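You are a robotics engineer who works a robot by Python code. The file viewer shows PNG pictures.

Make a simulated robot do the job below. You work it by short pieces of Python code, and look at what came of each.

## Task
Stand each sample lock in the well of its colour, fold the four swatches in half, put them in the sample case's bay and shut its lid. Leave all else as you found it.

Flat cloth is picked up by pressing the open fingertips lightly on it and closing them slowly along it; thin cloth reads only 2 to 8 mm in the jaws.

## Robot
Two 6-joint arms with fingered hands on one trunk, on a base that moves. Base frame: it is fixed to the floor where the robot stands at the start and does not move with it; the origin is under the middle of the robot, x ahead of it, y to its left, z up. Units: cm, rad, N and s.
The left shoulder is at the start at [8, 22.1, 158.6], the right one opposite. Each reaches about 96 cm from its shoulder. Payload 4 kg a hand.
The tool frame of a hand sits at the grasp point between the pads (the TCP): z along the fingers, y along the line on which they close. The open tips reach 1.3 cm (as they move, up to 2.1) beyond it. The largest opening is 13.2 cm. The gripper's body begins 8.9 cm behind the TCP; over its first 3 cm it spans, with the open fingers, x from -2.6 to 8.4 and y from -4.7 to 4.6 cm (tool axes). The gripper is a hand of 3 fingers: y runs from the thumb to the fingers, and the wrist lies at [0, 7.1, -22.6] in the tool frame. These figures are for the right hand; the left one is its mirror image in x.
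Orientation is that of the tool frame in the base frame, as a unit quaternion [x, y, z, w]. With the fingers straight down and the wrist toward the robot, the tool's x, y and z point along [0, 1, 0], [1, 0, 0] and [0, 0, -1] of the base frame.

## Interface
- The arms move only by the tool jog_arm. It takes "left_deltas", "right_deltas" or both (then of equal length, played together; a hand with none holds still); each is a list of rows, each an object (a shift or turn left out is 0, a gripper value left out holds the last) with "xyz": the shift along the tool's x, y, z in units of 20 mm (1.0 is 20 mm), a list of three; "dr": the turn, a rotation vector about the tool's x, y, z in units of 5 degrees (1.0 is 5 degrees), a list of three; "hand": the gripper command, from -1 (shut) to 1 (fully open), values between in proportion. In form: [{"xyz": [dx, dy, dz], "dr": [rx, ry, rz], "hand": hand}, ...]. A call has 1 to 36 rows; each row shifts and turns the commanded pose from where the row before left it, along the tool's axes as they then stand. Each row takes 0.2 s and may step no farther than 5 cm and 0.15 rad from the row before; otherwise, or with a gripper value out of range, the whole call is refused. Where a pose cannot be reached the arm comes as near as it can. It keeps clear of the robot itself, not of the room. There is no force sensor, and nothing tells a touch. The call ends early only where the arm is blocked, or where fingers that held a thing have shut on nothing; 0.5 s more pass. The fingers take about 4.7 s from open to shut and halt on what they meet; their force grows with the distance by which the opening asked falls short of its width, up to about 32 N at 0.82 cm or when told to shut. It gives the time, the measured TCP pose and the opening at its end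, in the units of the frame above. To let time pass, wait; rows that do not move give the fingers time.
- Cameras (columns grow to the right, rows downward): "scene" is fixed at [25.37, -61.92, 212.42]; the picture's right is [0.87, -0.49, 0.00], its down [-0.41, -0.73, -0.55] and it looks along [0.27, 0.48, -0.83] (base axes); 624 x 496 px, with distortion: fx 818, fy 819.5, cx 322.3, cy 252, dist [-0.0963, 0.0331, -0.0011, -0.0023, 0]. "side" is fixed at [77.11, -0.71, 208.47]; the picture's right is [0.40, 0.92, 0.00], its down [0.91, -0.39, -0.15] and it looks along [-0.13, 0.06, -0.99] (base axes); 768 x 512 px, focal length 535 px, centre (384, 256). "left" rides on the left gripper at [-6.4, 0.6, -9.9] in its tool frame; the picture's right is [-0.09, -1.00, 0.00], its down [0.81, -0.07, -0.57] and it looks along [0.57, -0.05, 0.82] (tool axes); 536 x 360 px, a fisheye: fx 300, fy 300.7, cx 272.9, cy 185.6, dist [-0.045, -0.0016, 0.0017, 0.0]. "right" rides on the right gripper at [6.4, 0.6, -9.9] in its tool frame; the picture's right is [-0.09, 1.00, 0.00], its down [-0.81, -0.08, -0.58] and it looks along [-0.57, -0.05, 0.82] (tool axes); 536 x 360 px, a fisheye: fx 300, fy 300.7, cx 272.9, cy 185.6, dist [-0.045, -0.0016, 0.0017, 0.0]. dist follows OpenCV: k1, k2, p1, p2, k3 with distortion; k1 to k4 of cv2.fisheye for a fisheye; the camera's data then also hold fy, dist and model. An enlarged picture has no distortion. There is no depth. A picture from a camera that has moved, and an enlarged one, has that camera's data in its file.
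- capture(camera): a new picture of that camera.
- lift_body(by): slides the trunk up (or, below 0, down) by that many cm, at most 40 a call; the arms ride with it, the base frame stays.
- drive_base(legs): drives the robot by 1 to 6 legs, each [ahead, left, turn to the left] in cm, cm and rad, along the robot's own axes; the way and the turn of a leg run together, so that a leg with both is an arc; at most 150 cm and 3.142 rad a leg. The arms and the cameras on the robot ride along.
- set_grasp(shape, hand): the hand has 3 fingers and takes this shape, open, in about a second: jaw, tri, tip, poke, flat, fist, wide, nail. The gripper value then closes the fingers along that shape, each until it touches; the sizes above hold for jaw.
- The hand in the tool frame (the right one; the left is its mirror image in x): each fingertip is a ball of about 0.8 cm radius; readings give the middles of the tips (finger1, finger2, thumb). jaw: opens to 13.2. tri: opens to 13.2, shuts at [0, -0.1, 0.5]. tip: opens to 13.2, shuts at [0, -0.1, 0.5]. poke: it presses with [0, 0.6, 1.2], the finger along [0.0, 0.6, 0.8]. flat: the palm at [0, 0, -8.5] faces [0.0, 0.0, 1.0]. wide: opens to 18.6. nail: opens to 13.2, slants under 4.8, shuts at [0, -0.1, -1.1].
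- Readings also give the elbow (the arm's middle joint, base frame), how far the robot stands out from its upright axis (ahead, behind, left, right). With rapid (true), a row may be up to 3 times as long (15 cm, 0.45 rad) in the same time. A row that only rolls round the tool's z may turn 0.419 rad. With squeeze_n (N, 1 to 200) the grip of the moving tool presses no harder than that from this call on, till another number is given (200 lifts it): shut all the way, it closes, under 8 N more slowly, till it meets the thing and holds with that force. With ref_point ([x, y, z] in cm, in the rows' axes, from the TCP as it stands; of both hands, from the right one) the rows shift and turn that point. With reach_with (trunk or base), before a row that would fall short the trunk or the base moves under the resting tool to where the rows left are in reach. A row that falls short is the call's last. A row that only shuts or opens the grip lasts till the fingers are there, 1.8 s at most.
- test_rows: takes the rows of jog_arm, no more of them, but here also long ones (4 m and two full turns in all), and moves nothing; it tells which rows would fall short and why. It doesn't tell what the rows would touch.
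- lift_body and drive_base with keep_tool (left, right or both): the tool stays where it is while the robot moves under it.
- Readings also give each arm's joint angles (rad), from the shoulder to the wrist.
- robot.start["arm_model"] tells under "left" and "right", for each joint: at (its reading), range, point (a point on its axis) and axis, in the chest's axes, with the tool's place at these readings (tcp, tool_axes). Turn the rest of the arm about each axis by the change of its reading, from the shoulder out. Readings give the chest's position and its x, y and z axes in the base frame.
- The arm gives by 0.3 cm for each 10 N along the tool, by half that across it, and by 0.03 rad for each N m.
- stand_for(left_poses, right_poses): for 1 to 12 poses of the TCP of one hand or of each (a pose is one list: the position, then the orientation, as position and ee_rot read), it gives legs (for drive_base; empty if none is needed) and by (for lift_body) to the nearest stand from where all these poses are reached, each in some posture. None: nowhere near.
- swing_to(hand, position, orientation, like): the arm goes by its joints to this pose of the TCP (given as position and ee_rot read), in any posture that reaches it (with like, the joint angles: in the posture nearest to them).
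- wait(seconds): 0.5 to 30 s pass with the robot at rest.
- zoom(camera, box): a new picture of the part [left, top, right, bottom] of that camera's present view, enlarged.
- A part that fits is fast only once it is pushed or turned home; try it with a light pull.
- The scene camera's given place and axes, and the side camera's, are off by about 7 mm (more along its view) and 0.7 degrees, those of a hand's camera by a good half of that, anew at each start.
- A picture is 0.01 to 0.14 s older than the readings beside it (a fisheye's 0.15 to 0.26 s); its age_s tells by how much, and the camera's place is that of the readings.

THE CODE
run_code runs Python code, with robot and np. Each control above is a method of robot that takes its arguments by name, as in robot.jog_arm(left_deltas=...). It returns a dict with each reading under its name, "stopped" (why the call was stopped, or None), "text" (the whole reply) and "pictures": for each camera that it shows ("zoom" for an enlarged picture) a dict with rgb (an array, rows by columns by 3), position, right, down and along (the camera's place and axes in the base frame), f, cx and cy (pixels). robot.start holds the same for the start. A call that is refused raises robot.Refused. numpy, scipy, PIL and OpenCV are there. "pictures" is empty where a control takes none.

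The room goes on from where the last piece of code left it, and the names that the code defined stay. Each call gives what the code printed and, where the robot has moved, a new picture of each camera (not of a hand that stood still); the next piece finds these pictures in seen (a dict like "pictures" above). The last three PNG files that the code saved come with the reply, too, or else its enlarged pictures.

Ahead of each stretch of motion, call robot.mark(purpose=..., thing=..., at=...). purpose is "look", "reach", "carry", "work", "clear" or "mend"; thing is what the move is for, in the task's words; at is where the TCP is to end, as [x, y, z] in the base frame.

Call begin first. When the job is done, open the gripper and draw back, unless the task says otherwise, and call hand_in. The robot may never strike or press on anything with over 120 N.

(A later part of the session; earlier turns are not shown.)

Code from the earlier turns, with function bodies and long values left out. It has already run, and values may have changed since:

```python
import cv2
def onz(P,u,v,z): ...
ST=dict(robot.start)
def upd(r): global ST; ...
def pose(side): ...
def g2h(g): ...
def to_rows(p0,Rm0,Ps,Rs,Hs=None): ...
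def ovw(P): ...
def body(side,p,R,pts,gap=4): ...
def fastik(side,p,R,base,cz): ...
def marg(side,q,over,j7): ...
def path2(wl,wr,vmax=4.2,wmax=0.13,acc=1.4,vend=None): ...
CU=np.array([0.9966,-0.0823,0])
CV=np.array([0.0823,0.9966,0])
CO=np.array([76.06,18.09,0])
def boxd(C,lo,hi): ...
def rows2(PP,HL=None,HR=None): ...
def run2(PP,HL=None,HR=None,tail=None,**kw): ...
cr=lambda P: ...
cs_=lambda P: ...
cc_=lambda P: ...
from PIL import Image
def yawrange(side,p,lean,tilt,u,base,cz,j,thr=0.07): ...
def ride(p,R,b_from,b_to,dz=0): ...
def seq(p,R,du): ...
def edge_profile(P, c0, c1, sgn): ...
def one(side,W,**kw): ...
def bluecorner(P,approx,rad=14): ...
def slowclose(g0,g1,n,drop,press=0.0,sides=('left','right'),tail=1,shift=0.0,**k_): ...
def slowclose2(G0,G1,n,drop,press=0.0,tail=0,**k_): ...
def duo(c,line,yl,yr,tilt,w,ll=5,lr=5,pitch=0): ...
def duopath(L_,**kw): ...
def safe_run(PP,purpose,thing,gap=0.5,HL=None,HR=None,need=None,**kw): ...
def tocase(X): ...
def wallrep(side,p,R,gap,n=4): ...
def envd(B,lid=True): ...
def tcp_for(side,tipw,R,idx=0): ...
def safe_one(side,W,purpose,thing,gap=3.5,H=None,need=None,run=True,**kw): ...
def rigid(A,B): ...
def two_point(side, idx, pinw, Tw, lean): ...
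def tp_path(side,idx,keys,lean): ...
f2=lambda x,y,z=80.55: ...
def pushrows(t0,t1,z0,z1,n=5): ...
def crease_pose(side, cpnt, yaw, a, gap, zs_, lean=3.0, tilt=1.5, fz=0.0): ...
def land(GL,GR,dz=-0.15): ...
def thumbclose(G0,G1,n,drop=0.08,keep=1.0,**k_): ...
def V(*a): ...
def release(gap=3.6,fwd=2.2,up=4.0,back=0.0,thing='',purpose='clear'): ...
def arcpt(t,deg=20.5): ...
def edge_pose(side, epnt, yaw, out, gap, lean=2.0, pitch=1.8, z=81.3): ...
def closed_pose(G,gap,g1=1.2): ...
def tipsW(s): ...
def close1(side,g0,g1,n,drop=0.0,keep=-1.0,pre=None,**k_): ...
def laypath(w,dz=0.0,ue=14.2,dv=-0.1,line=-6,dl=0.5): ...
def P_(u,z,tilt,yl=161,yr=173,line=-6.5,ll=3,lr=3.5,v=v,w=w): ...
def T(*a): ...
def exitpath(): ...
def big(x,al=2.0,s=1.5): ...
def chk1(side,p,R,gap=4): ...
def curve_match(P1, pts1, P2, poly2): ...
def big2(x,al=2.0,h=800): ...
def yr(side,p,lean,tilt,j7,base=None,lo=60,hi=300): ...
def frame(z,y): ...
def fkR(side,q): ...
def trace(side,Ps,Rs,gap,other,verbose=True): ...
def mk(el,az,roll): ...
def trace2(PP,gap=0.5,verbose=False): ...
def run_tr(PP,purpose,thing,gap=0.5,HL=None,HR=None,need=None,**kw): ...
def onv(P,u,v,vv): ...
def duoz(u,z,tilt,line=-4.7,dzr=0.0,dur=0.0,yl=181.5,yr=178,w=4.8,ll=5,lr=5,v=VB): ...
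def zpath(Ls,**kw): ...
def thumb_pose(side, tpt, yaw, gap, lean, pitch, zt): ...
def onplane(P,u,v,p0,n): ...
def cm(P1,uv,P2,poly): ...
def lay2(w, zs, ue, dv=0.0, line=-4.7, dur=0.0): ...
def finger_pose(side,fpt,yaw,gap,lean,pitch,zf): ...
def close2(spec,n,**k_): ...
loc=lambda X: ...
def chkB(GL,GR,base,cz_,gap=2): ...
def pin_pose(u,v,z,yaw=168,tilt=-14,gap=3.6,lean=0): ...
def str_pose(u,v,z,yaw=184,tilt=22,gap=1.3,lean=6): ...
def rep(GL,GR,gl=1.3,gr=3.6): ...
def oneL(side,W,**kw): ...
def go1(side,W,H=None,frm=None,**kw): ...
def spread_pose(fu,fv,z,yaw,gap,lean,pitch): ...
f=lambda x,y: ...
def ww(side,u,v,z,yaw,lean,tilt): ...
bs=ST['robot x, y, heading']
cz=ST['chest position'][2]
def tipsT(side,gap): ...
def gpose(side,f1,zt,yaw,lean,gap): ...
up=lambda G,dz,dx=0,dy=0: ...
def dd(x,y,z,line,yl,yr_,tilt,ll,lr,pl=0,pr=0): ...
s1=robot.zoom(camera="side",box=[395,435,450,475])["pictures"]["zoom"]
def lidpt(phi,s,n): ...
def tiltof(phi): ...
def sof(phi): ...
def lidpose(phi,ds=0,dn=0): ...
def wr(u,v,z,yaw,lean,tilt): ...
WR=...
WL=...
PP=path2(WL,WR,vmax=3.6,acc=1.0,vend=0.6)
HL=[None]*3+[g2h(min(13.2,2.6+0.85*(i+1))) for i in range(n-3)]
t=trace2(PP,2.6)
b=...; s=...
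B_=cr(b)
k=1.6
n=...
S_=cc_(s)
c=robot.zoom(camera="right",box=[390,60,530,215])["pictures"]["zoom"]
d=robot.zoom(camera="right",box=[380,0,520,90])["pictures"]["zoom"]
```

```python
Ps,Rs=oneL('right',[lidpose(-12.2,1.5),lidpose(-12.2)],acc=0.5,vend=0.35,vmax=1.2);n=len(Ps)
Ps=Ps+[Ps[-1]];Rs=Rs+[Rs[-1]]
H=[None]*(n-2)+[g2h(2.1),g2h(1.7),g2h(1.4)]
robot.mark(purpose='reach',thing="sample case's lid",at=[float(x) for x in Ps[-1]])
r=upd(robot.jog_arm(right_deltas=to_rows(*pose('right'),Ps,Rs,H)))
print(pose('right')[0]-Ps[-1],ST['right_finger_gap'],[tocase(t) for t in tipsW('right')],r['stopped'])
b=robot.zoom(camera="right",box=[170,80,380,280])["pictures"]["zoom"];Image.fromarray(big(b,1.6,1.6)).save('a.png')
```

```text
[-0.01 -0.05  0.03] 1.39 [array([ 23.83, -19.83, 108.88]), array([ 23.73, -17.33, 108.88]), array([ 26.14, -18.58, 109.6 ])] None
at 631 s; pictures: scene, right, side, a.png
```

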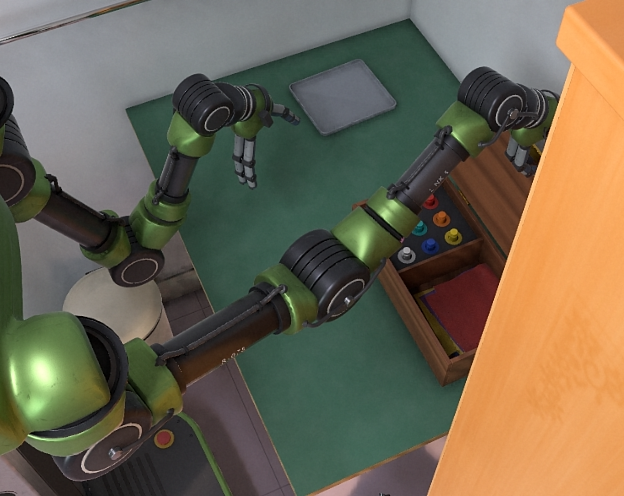

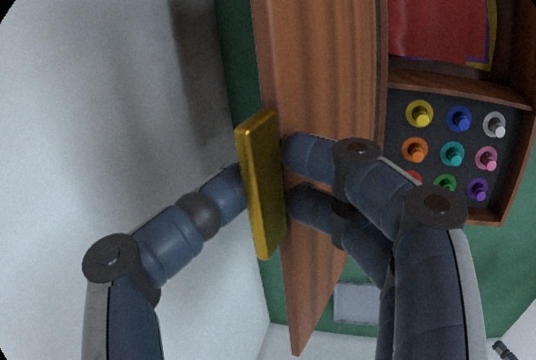

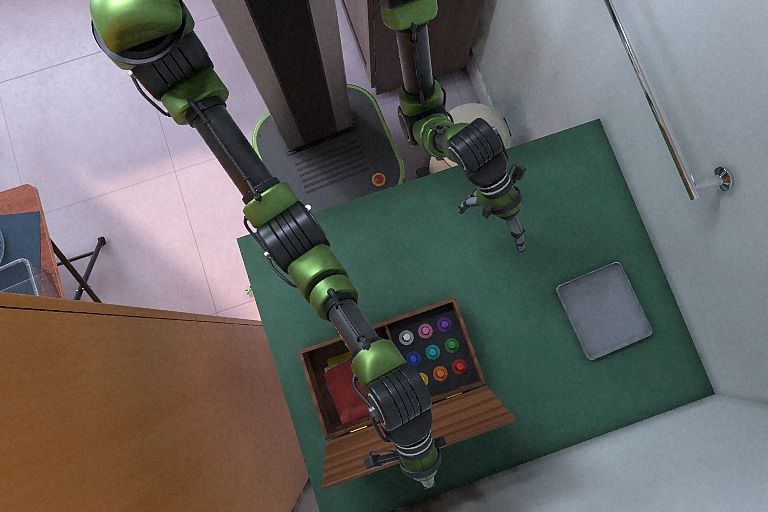

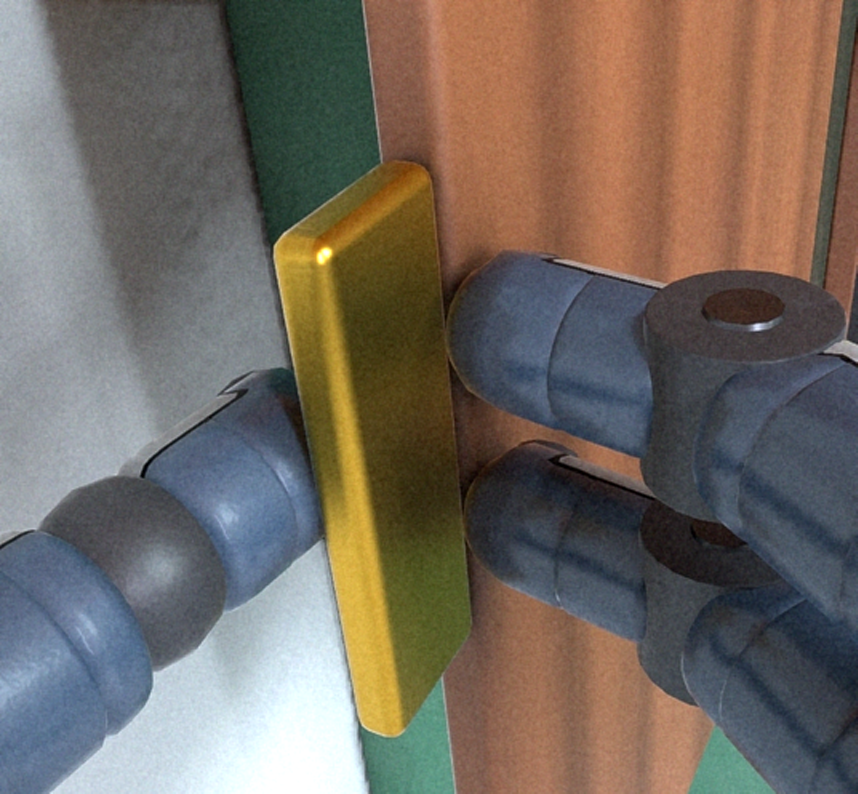

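```python
def prof(a,b,vmax,acc,dec):
    x=np.linspace(0,b-a,2000);xm=(x[1:]+x[:-1])/2;v=np.minimum(vmax,np.minimum(np.sqrt(2*acc*xm),np.sqrt(2*dec*(b-a-xm))))
    t=np.r_[0,np.cumsum(np.diff(x)/v)];N=int(np.ceil(t[-1]));return a+np.interp(np.arange(1,N+1)/N*t[-1],t,x)
ph=prof(-12.2,85,5.0,0.9,0.7);G=[lidpose(f) for f in ph];print(len(ph))
rows=to_rows(*pose('right'),[g[0] for g in G],[g[1] for g in G])
tt=robot.test_rows(right_deltas=rows)['text'];print(tt[:60])
if tt.startswith('every row'):
    robot.mark(purpose='work',thing="sample case's lid",at=[float(x) for x in lidpose(90)[0]])
    r=upd(robot.jog_arm(right_deltas=rows))
    print(pose('right')[0]-G[-1][0],ST['right_finger_gap'],[tocase(t) for t in tipsW('right')],r['stopped'],ST['clock'])
    b=robot.zoom(camera="right",box=[150,60,400,300])["pictures"]["zoom"];c=robot.zoom(camera="left",box=[120,150,400,360])["pictures"]["zoom"]
    Image.fromarray(np.hstack([big(b,1.6,1.6),big(c,1.6,1.6)])).save('a.png')
```

```text
26
every row is in reach
right fingertips at the last pose, as 
[-0.09  0.05  0.07] 1.48 [array([ -1.3 , -19.71,  90.35]), array([ -1.36, -17.3 ,  90.32]), array([  0.24, -18.46,  93.05])] None 637.7
at 638 s; pictures: scene, right, side, a.png
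```

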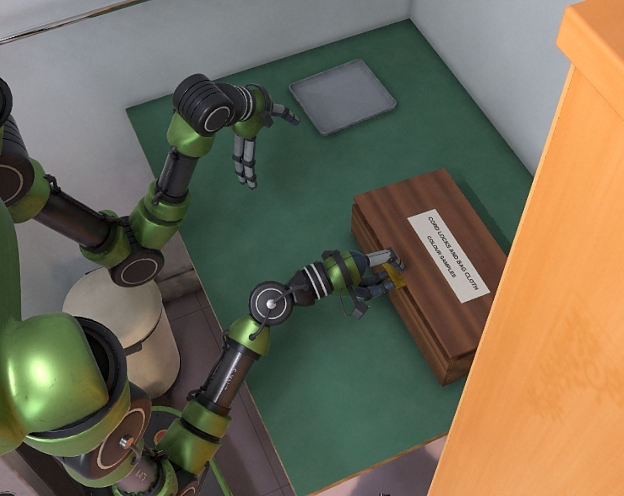

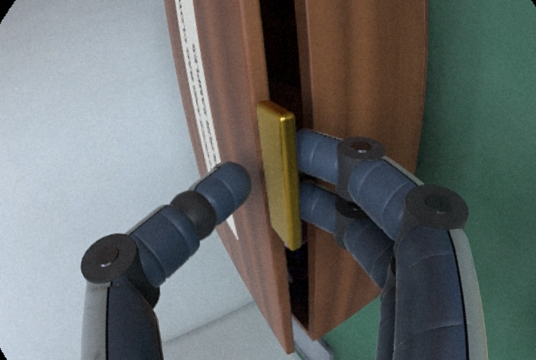

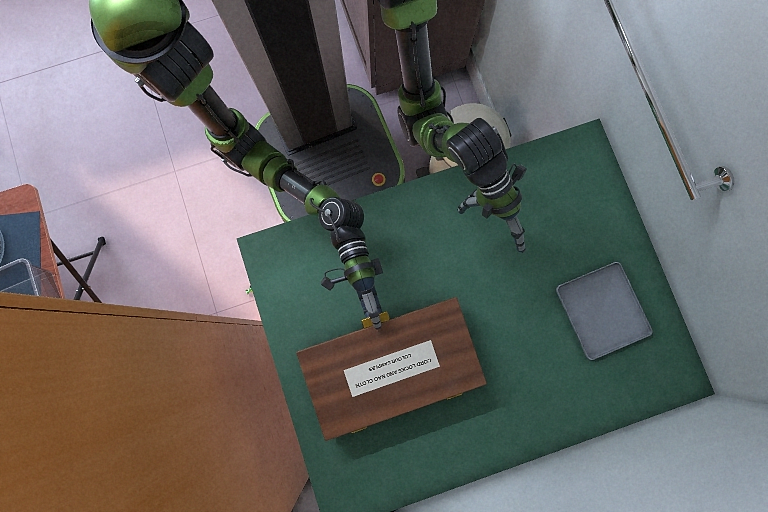

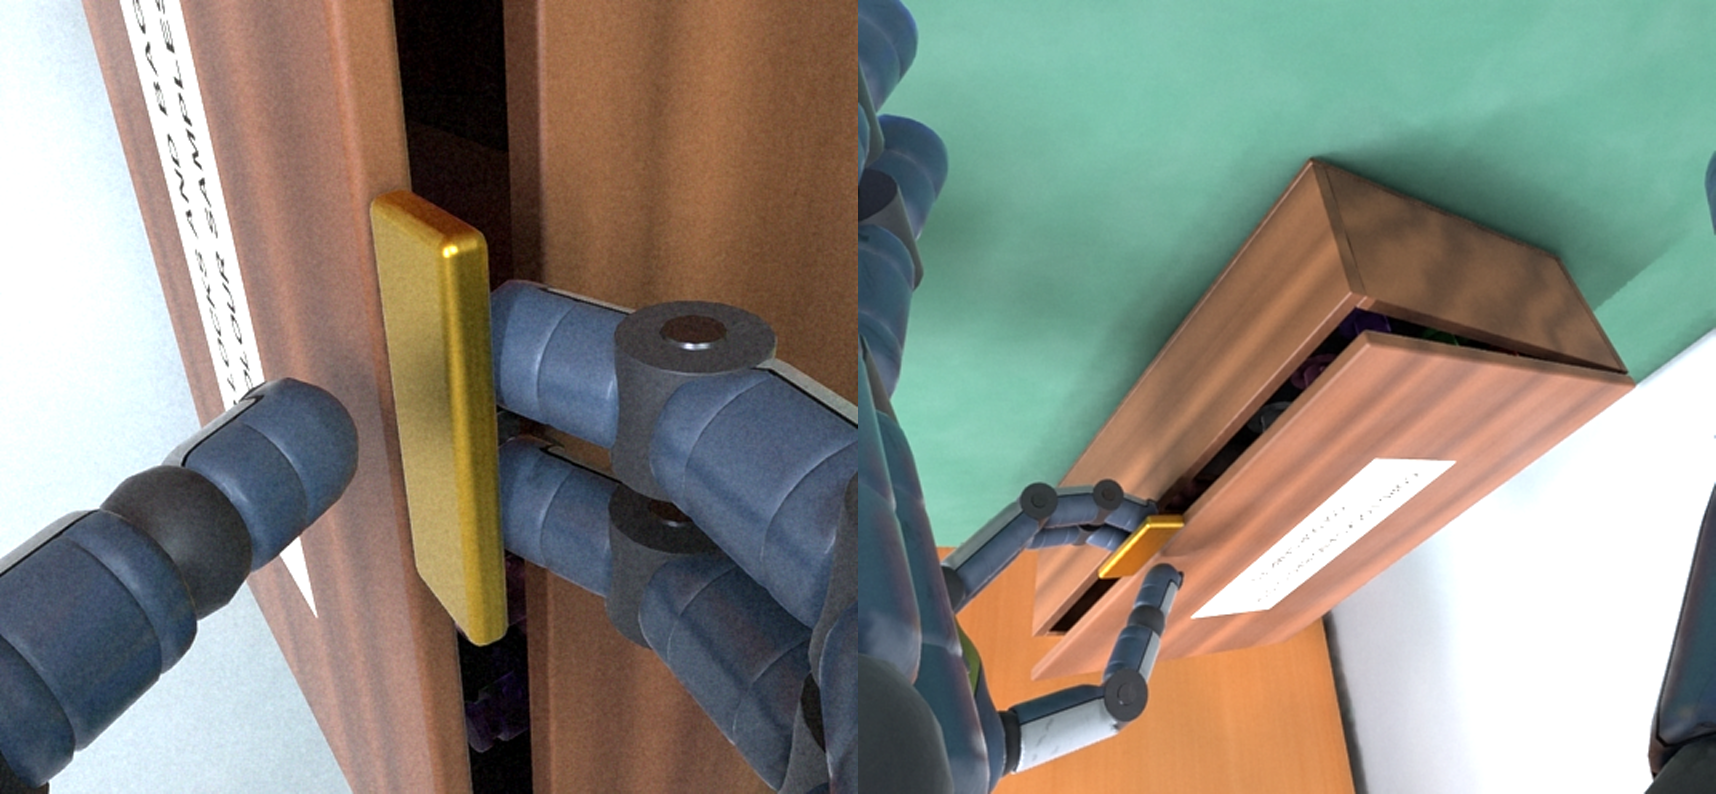

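```python
ph=prof(85,91.4,1.8,0.9,0.45);G=[lidpose(f) for f in ph]
r=upd(robot.jog_arm(right_deltas=to_rows(*lidpose(85),[g[0] for g in G],[g[1] for g in G])))
print(len(ph),pose('right')[0]-G[-1][0],ST['right_finger_gap'],[tocase(t) for t in tipsW('right')],r['stopped'],ST['clock'])
b=robot.zoom(camera="right",box=[150,60,400,300])["pictures"]["zoom"];c=robot.zoom(camera="left",box=[120,150,400,360])["pictures"]["zoom"]
Image.fromarray(np.hstack([big(b,1.6,1.6),big(c,1.6,1.6)])).save('a.png')
```

```text
7 [-0.14  0.08  0.09] 1.44 [array([ -1.4 , -19.69,  88.03]), array([ -1.45, -17.28,  88.  ]), array([ -0.  , -18.43,  90.81])] None 639.5
at 640 s; pictures: scene, right, side, a.png
```

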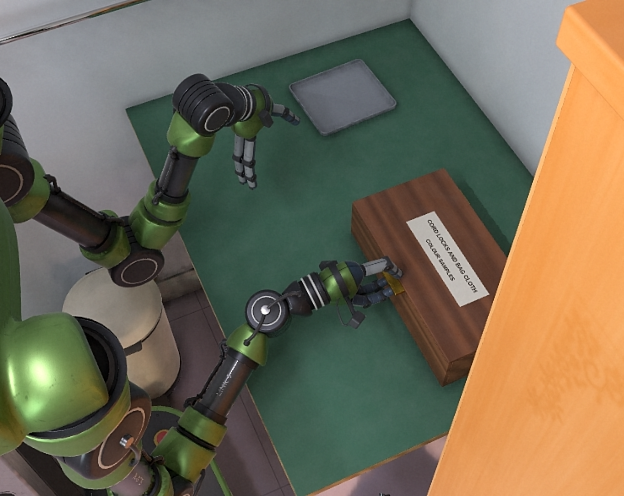

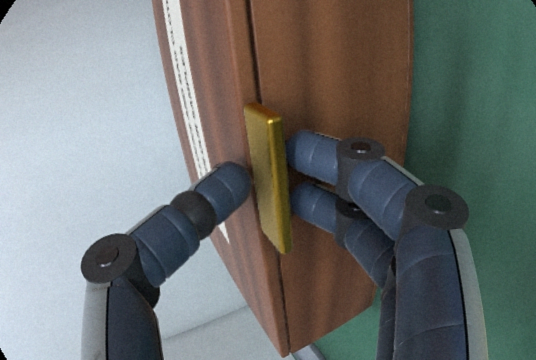

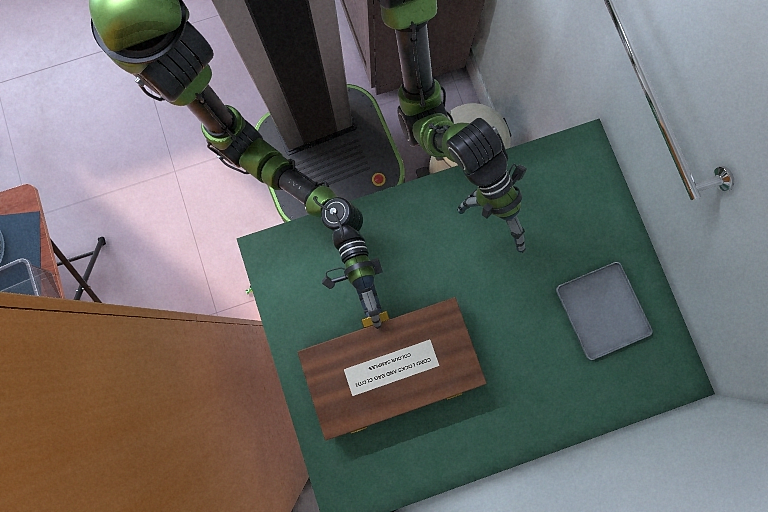

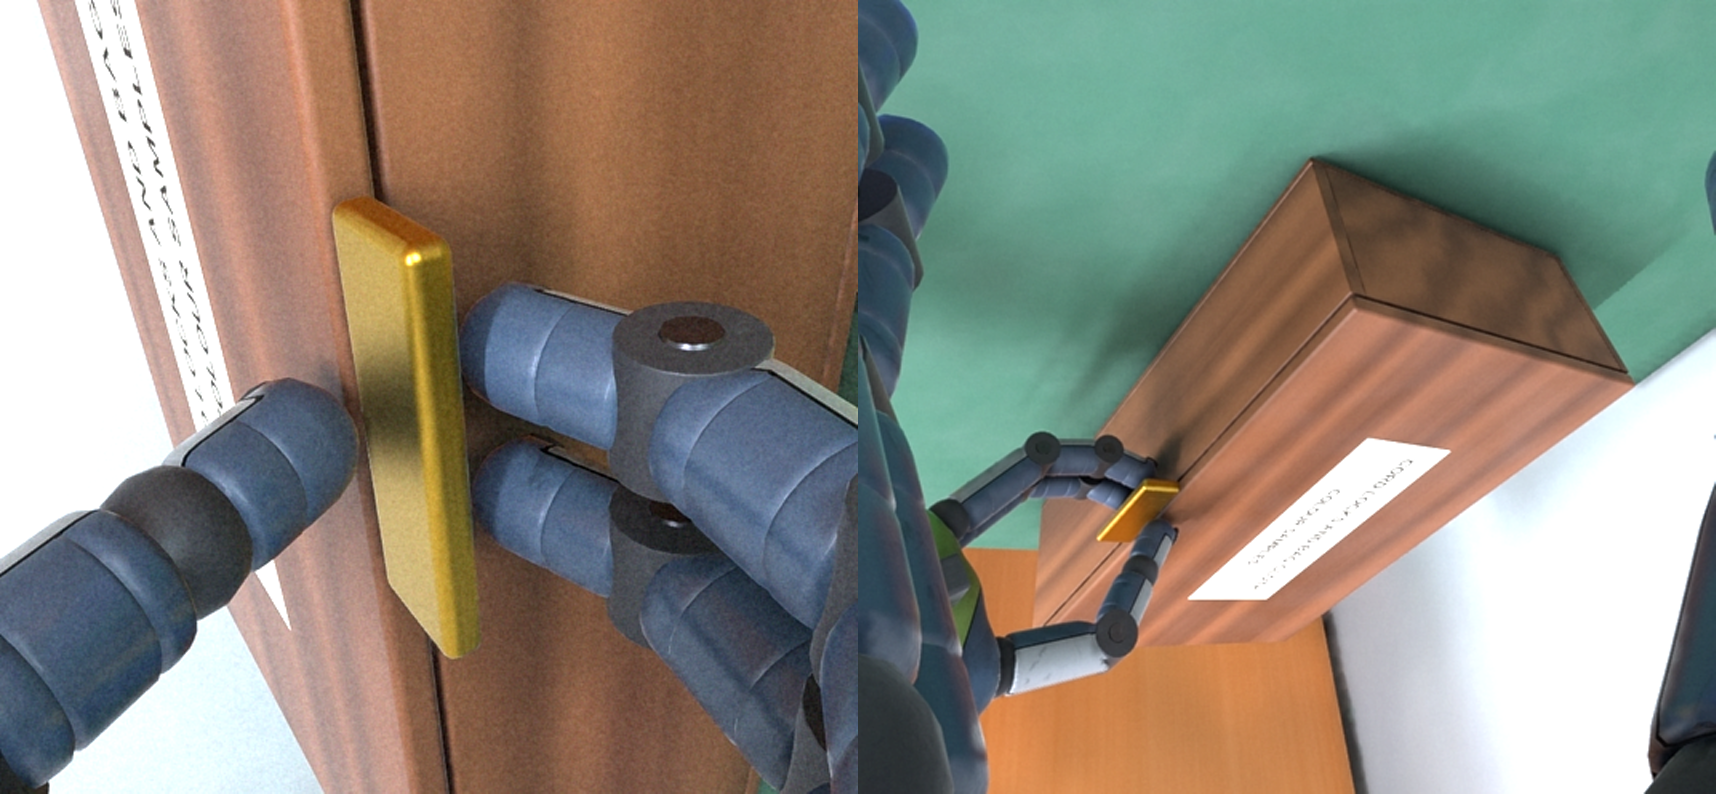

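```python
W_=[wr(-3.8,-18.5,89.8,175.3,0,61),wr(-7.8,-19.3,92.5,173,0,52),wr(-11.5,-22,98.5,168,0,30)]
Ps,Rs=oneL('right',W_,acc=0.6,vend=0.7,vmax=2.2);n=len(Ps)
gaps=[min(13.2,1.5+(13.2-1.5)*((i+1)/n)**1.2) for i in range(n)]
for p,R,g in zip(Ps,Rs,gaps):
    q,ov,pts=fastik('right',p,R,bs,cz);B=body('right',p,R,pts,g);C,rr_=B;Lc=np.c_[(C-CO)@CU,(C-CO)@CV,C[:,2]]
    print(tocase(p),round(g,1),'m %.2f'%marg('right',q,ov,-1),'case %.1f'%(boxd(Lc,(0,-37.1,79.9),(20,0,90.0))-rr_).min(),'tab %.1f'%(boxd(Lc,(-1.95,-21.4,89.2),(0,-15.5,89.85))-rr_).min(),'table %.1f'%envd(B)['table'])
rows=to_rows(*pose('right'),Ps,Rs,[g2h(g) for g in gaps]);tt=robot.test_rows(right_deltas=rows)['text'];print(tt[:50])
```

```text
[ -1.43 -18.43  89.56] 2.2 m 0.62 case 0.2 tab 0.4 table 6.3
[ -2.25 -18.43  89.61] 3.0 m 0.59 case 0.8 tab 0.8 table 6.0
[ -3.57 -18.48  89.76] 4.0 m 0.56 case 1.9 tab 1.3 table 5.9
[ -5.28 -18.69  90.38] 5.0 m 0.48 case 3.5 tab 2.5 table 6.3
[ -6.87 -19.04  91.6 ] 6.0 m 0.40 case 5.4 tab 4.4 table 7.4
[ -8.28 -19.47  93.01] 7.2 m 0.31 case 7.1 tab 6.2 table 8.6
[ -9.51 -20.07  94.53] 8.3 m 0.24 case 8.7 tab 7.8 table 10.0
[-10.5  -20.81  96.11] 9.5 m 0.18 case 10.1 tab 9.3 table 11.5
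[-11.1  -21.44  97.39] 10.7 m 0.15 case 11.1 tab 10.4 table 12.2
[-11.4  -21.85  98.2 ] 11.9 m 0.14 case 11.7 tab 11.2 table 11.1
[-11.5 -22.   98.5] 13.2 m 0.13 case 12.0 tab 11.6 table 10.7
every row is in reach
right fingertips at the last
at 640 s; pictures: scene, side
```

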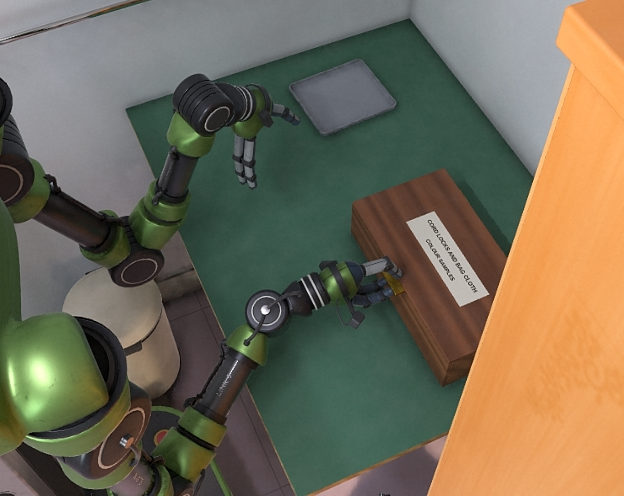

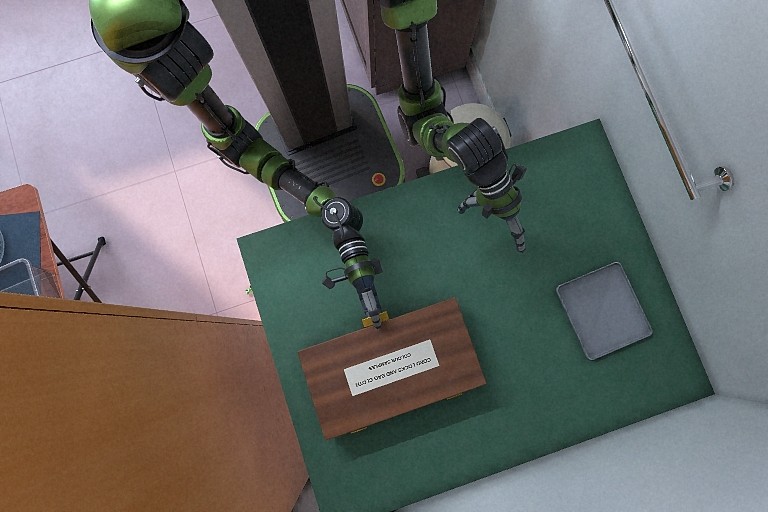

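```python
robot.mark(purpose='clear',thing="sample case's lid",at=[float(x) for x in Ps[-1]])
r=upd(robot.jog_arm(right_deltas=rows));print(pose('right')[0],ST['right_finger_gap'],r['stopped'],ST['clock'])
s=robot.capture(camera="side")["pictures"]["side"];c=robot.zoom(camera="scene",box=[340,160,520,395])["pictures"]["zoom"]
Image.fromarray(np.hstack([robot.start['pictures']['side']['rgb'],s['rgb']])).save('a.png');Image.fromarray(big(c,1.6,2)).save('b.png')
```

```text
[62.76 -2.92 98.45] 13.09 None 642.3
at 642 s; pictures: scene, right, side, a.png, b.png
```

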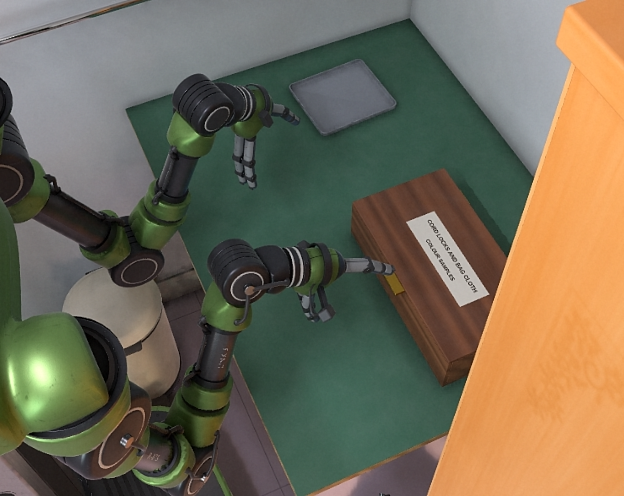

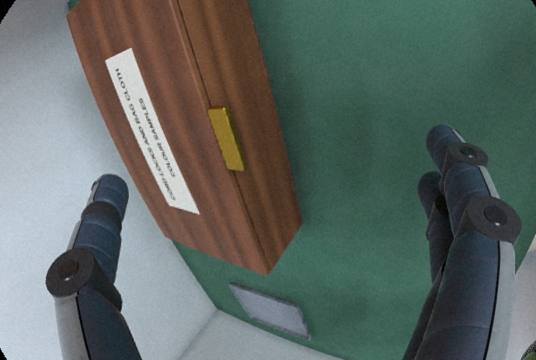

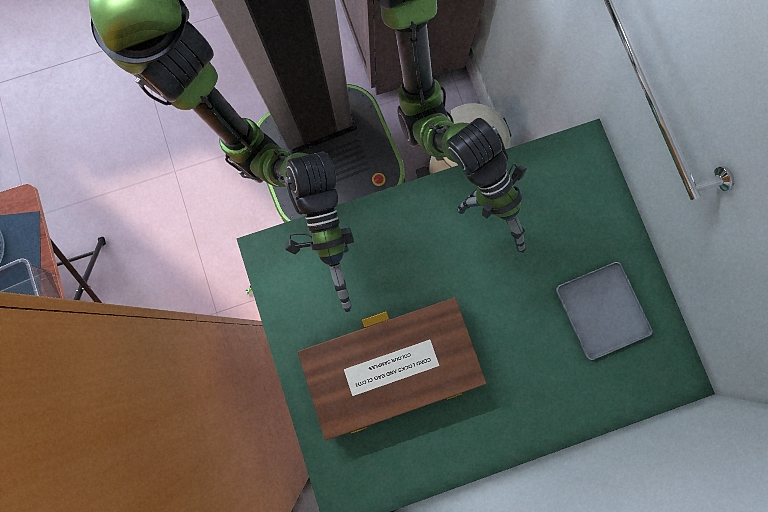

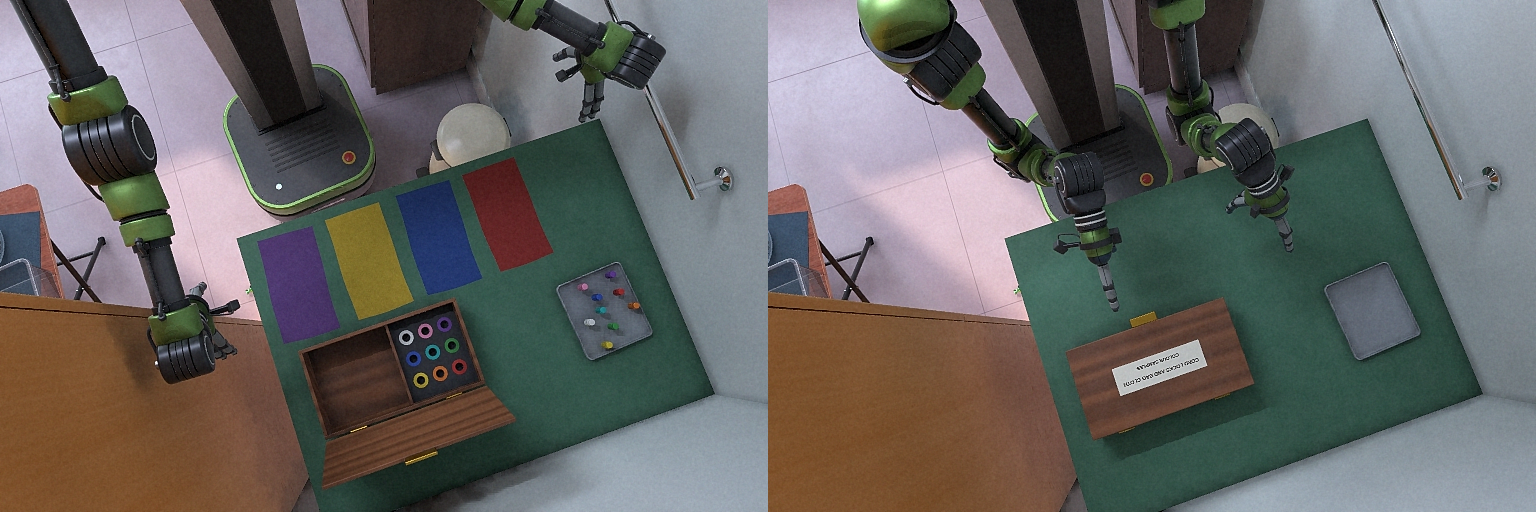

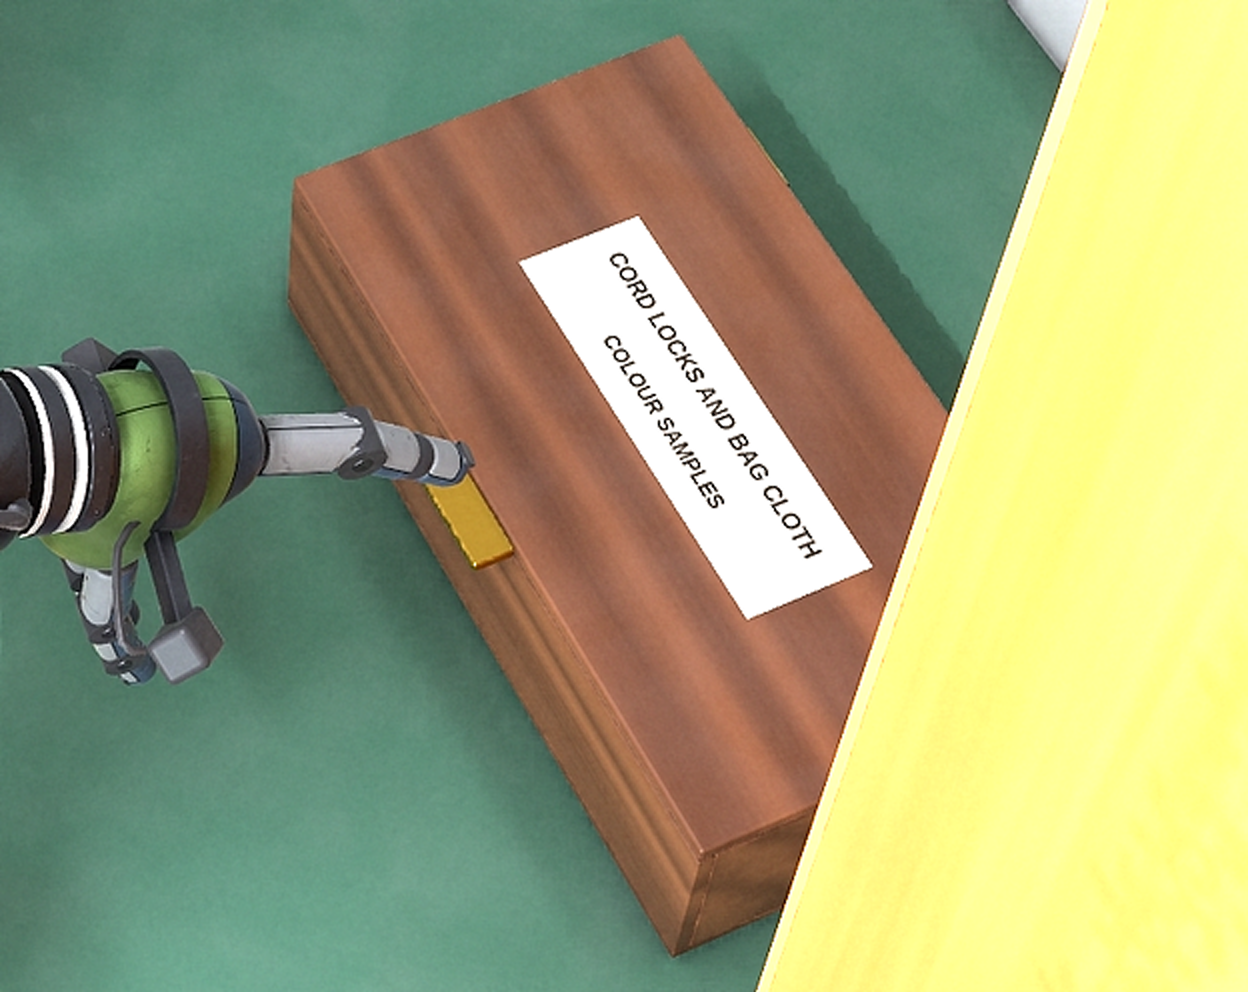

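Request:
hand_in()

```text
Handed in.
```

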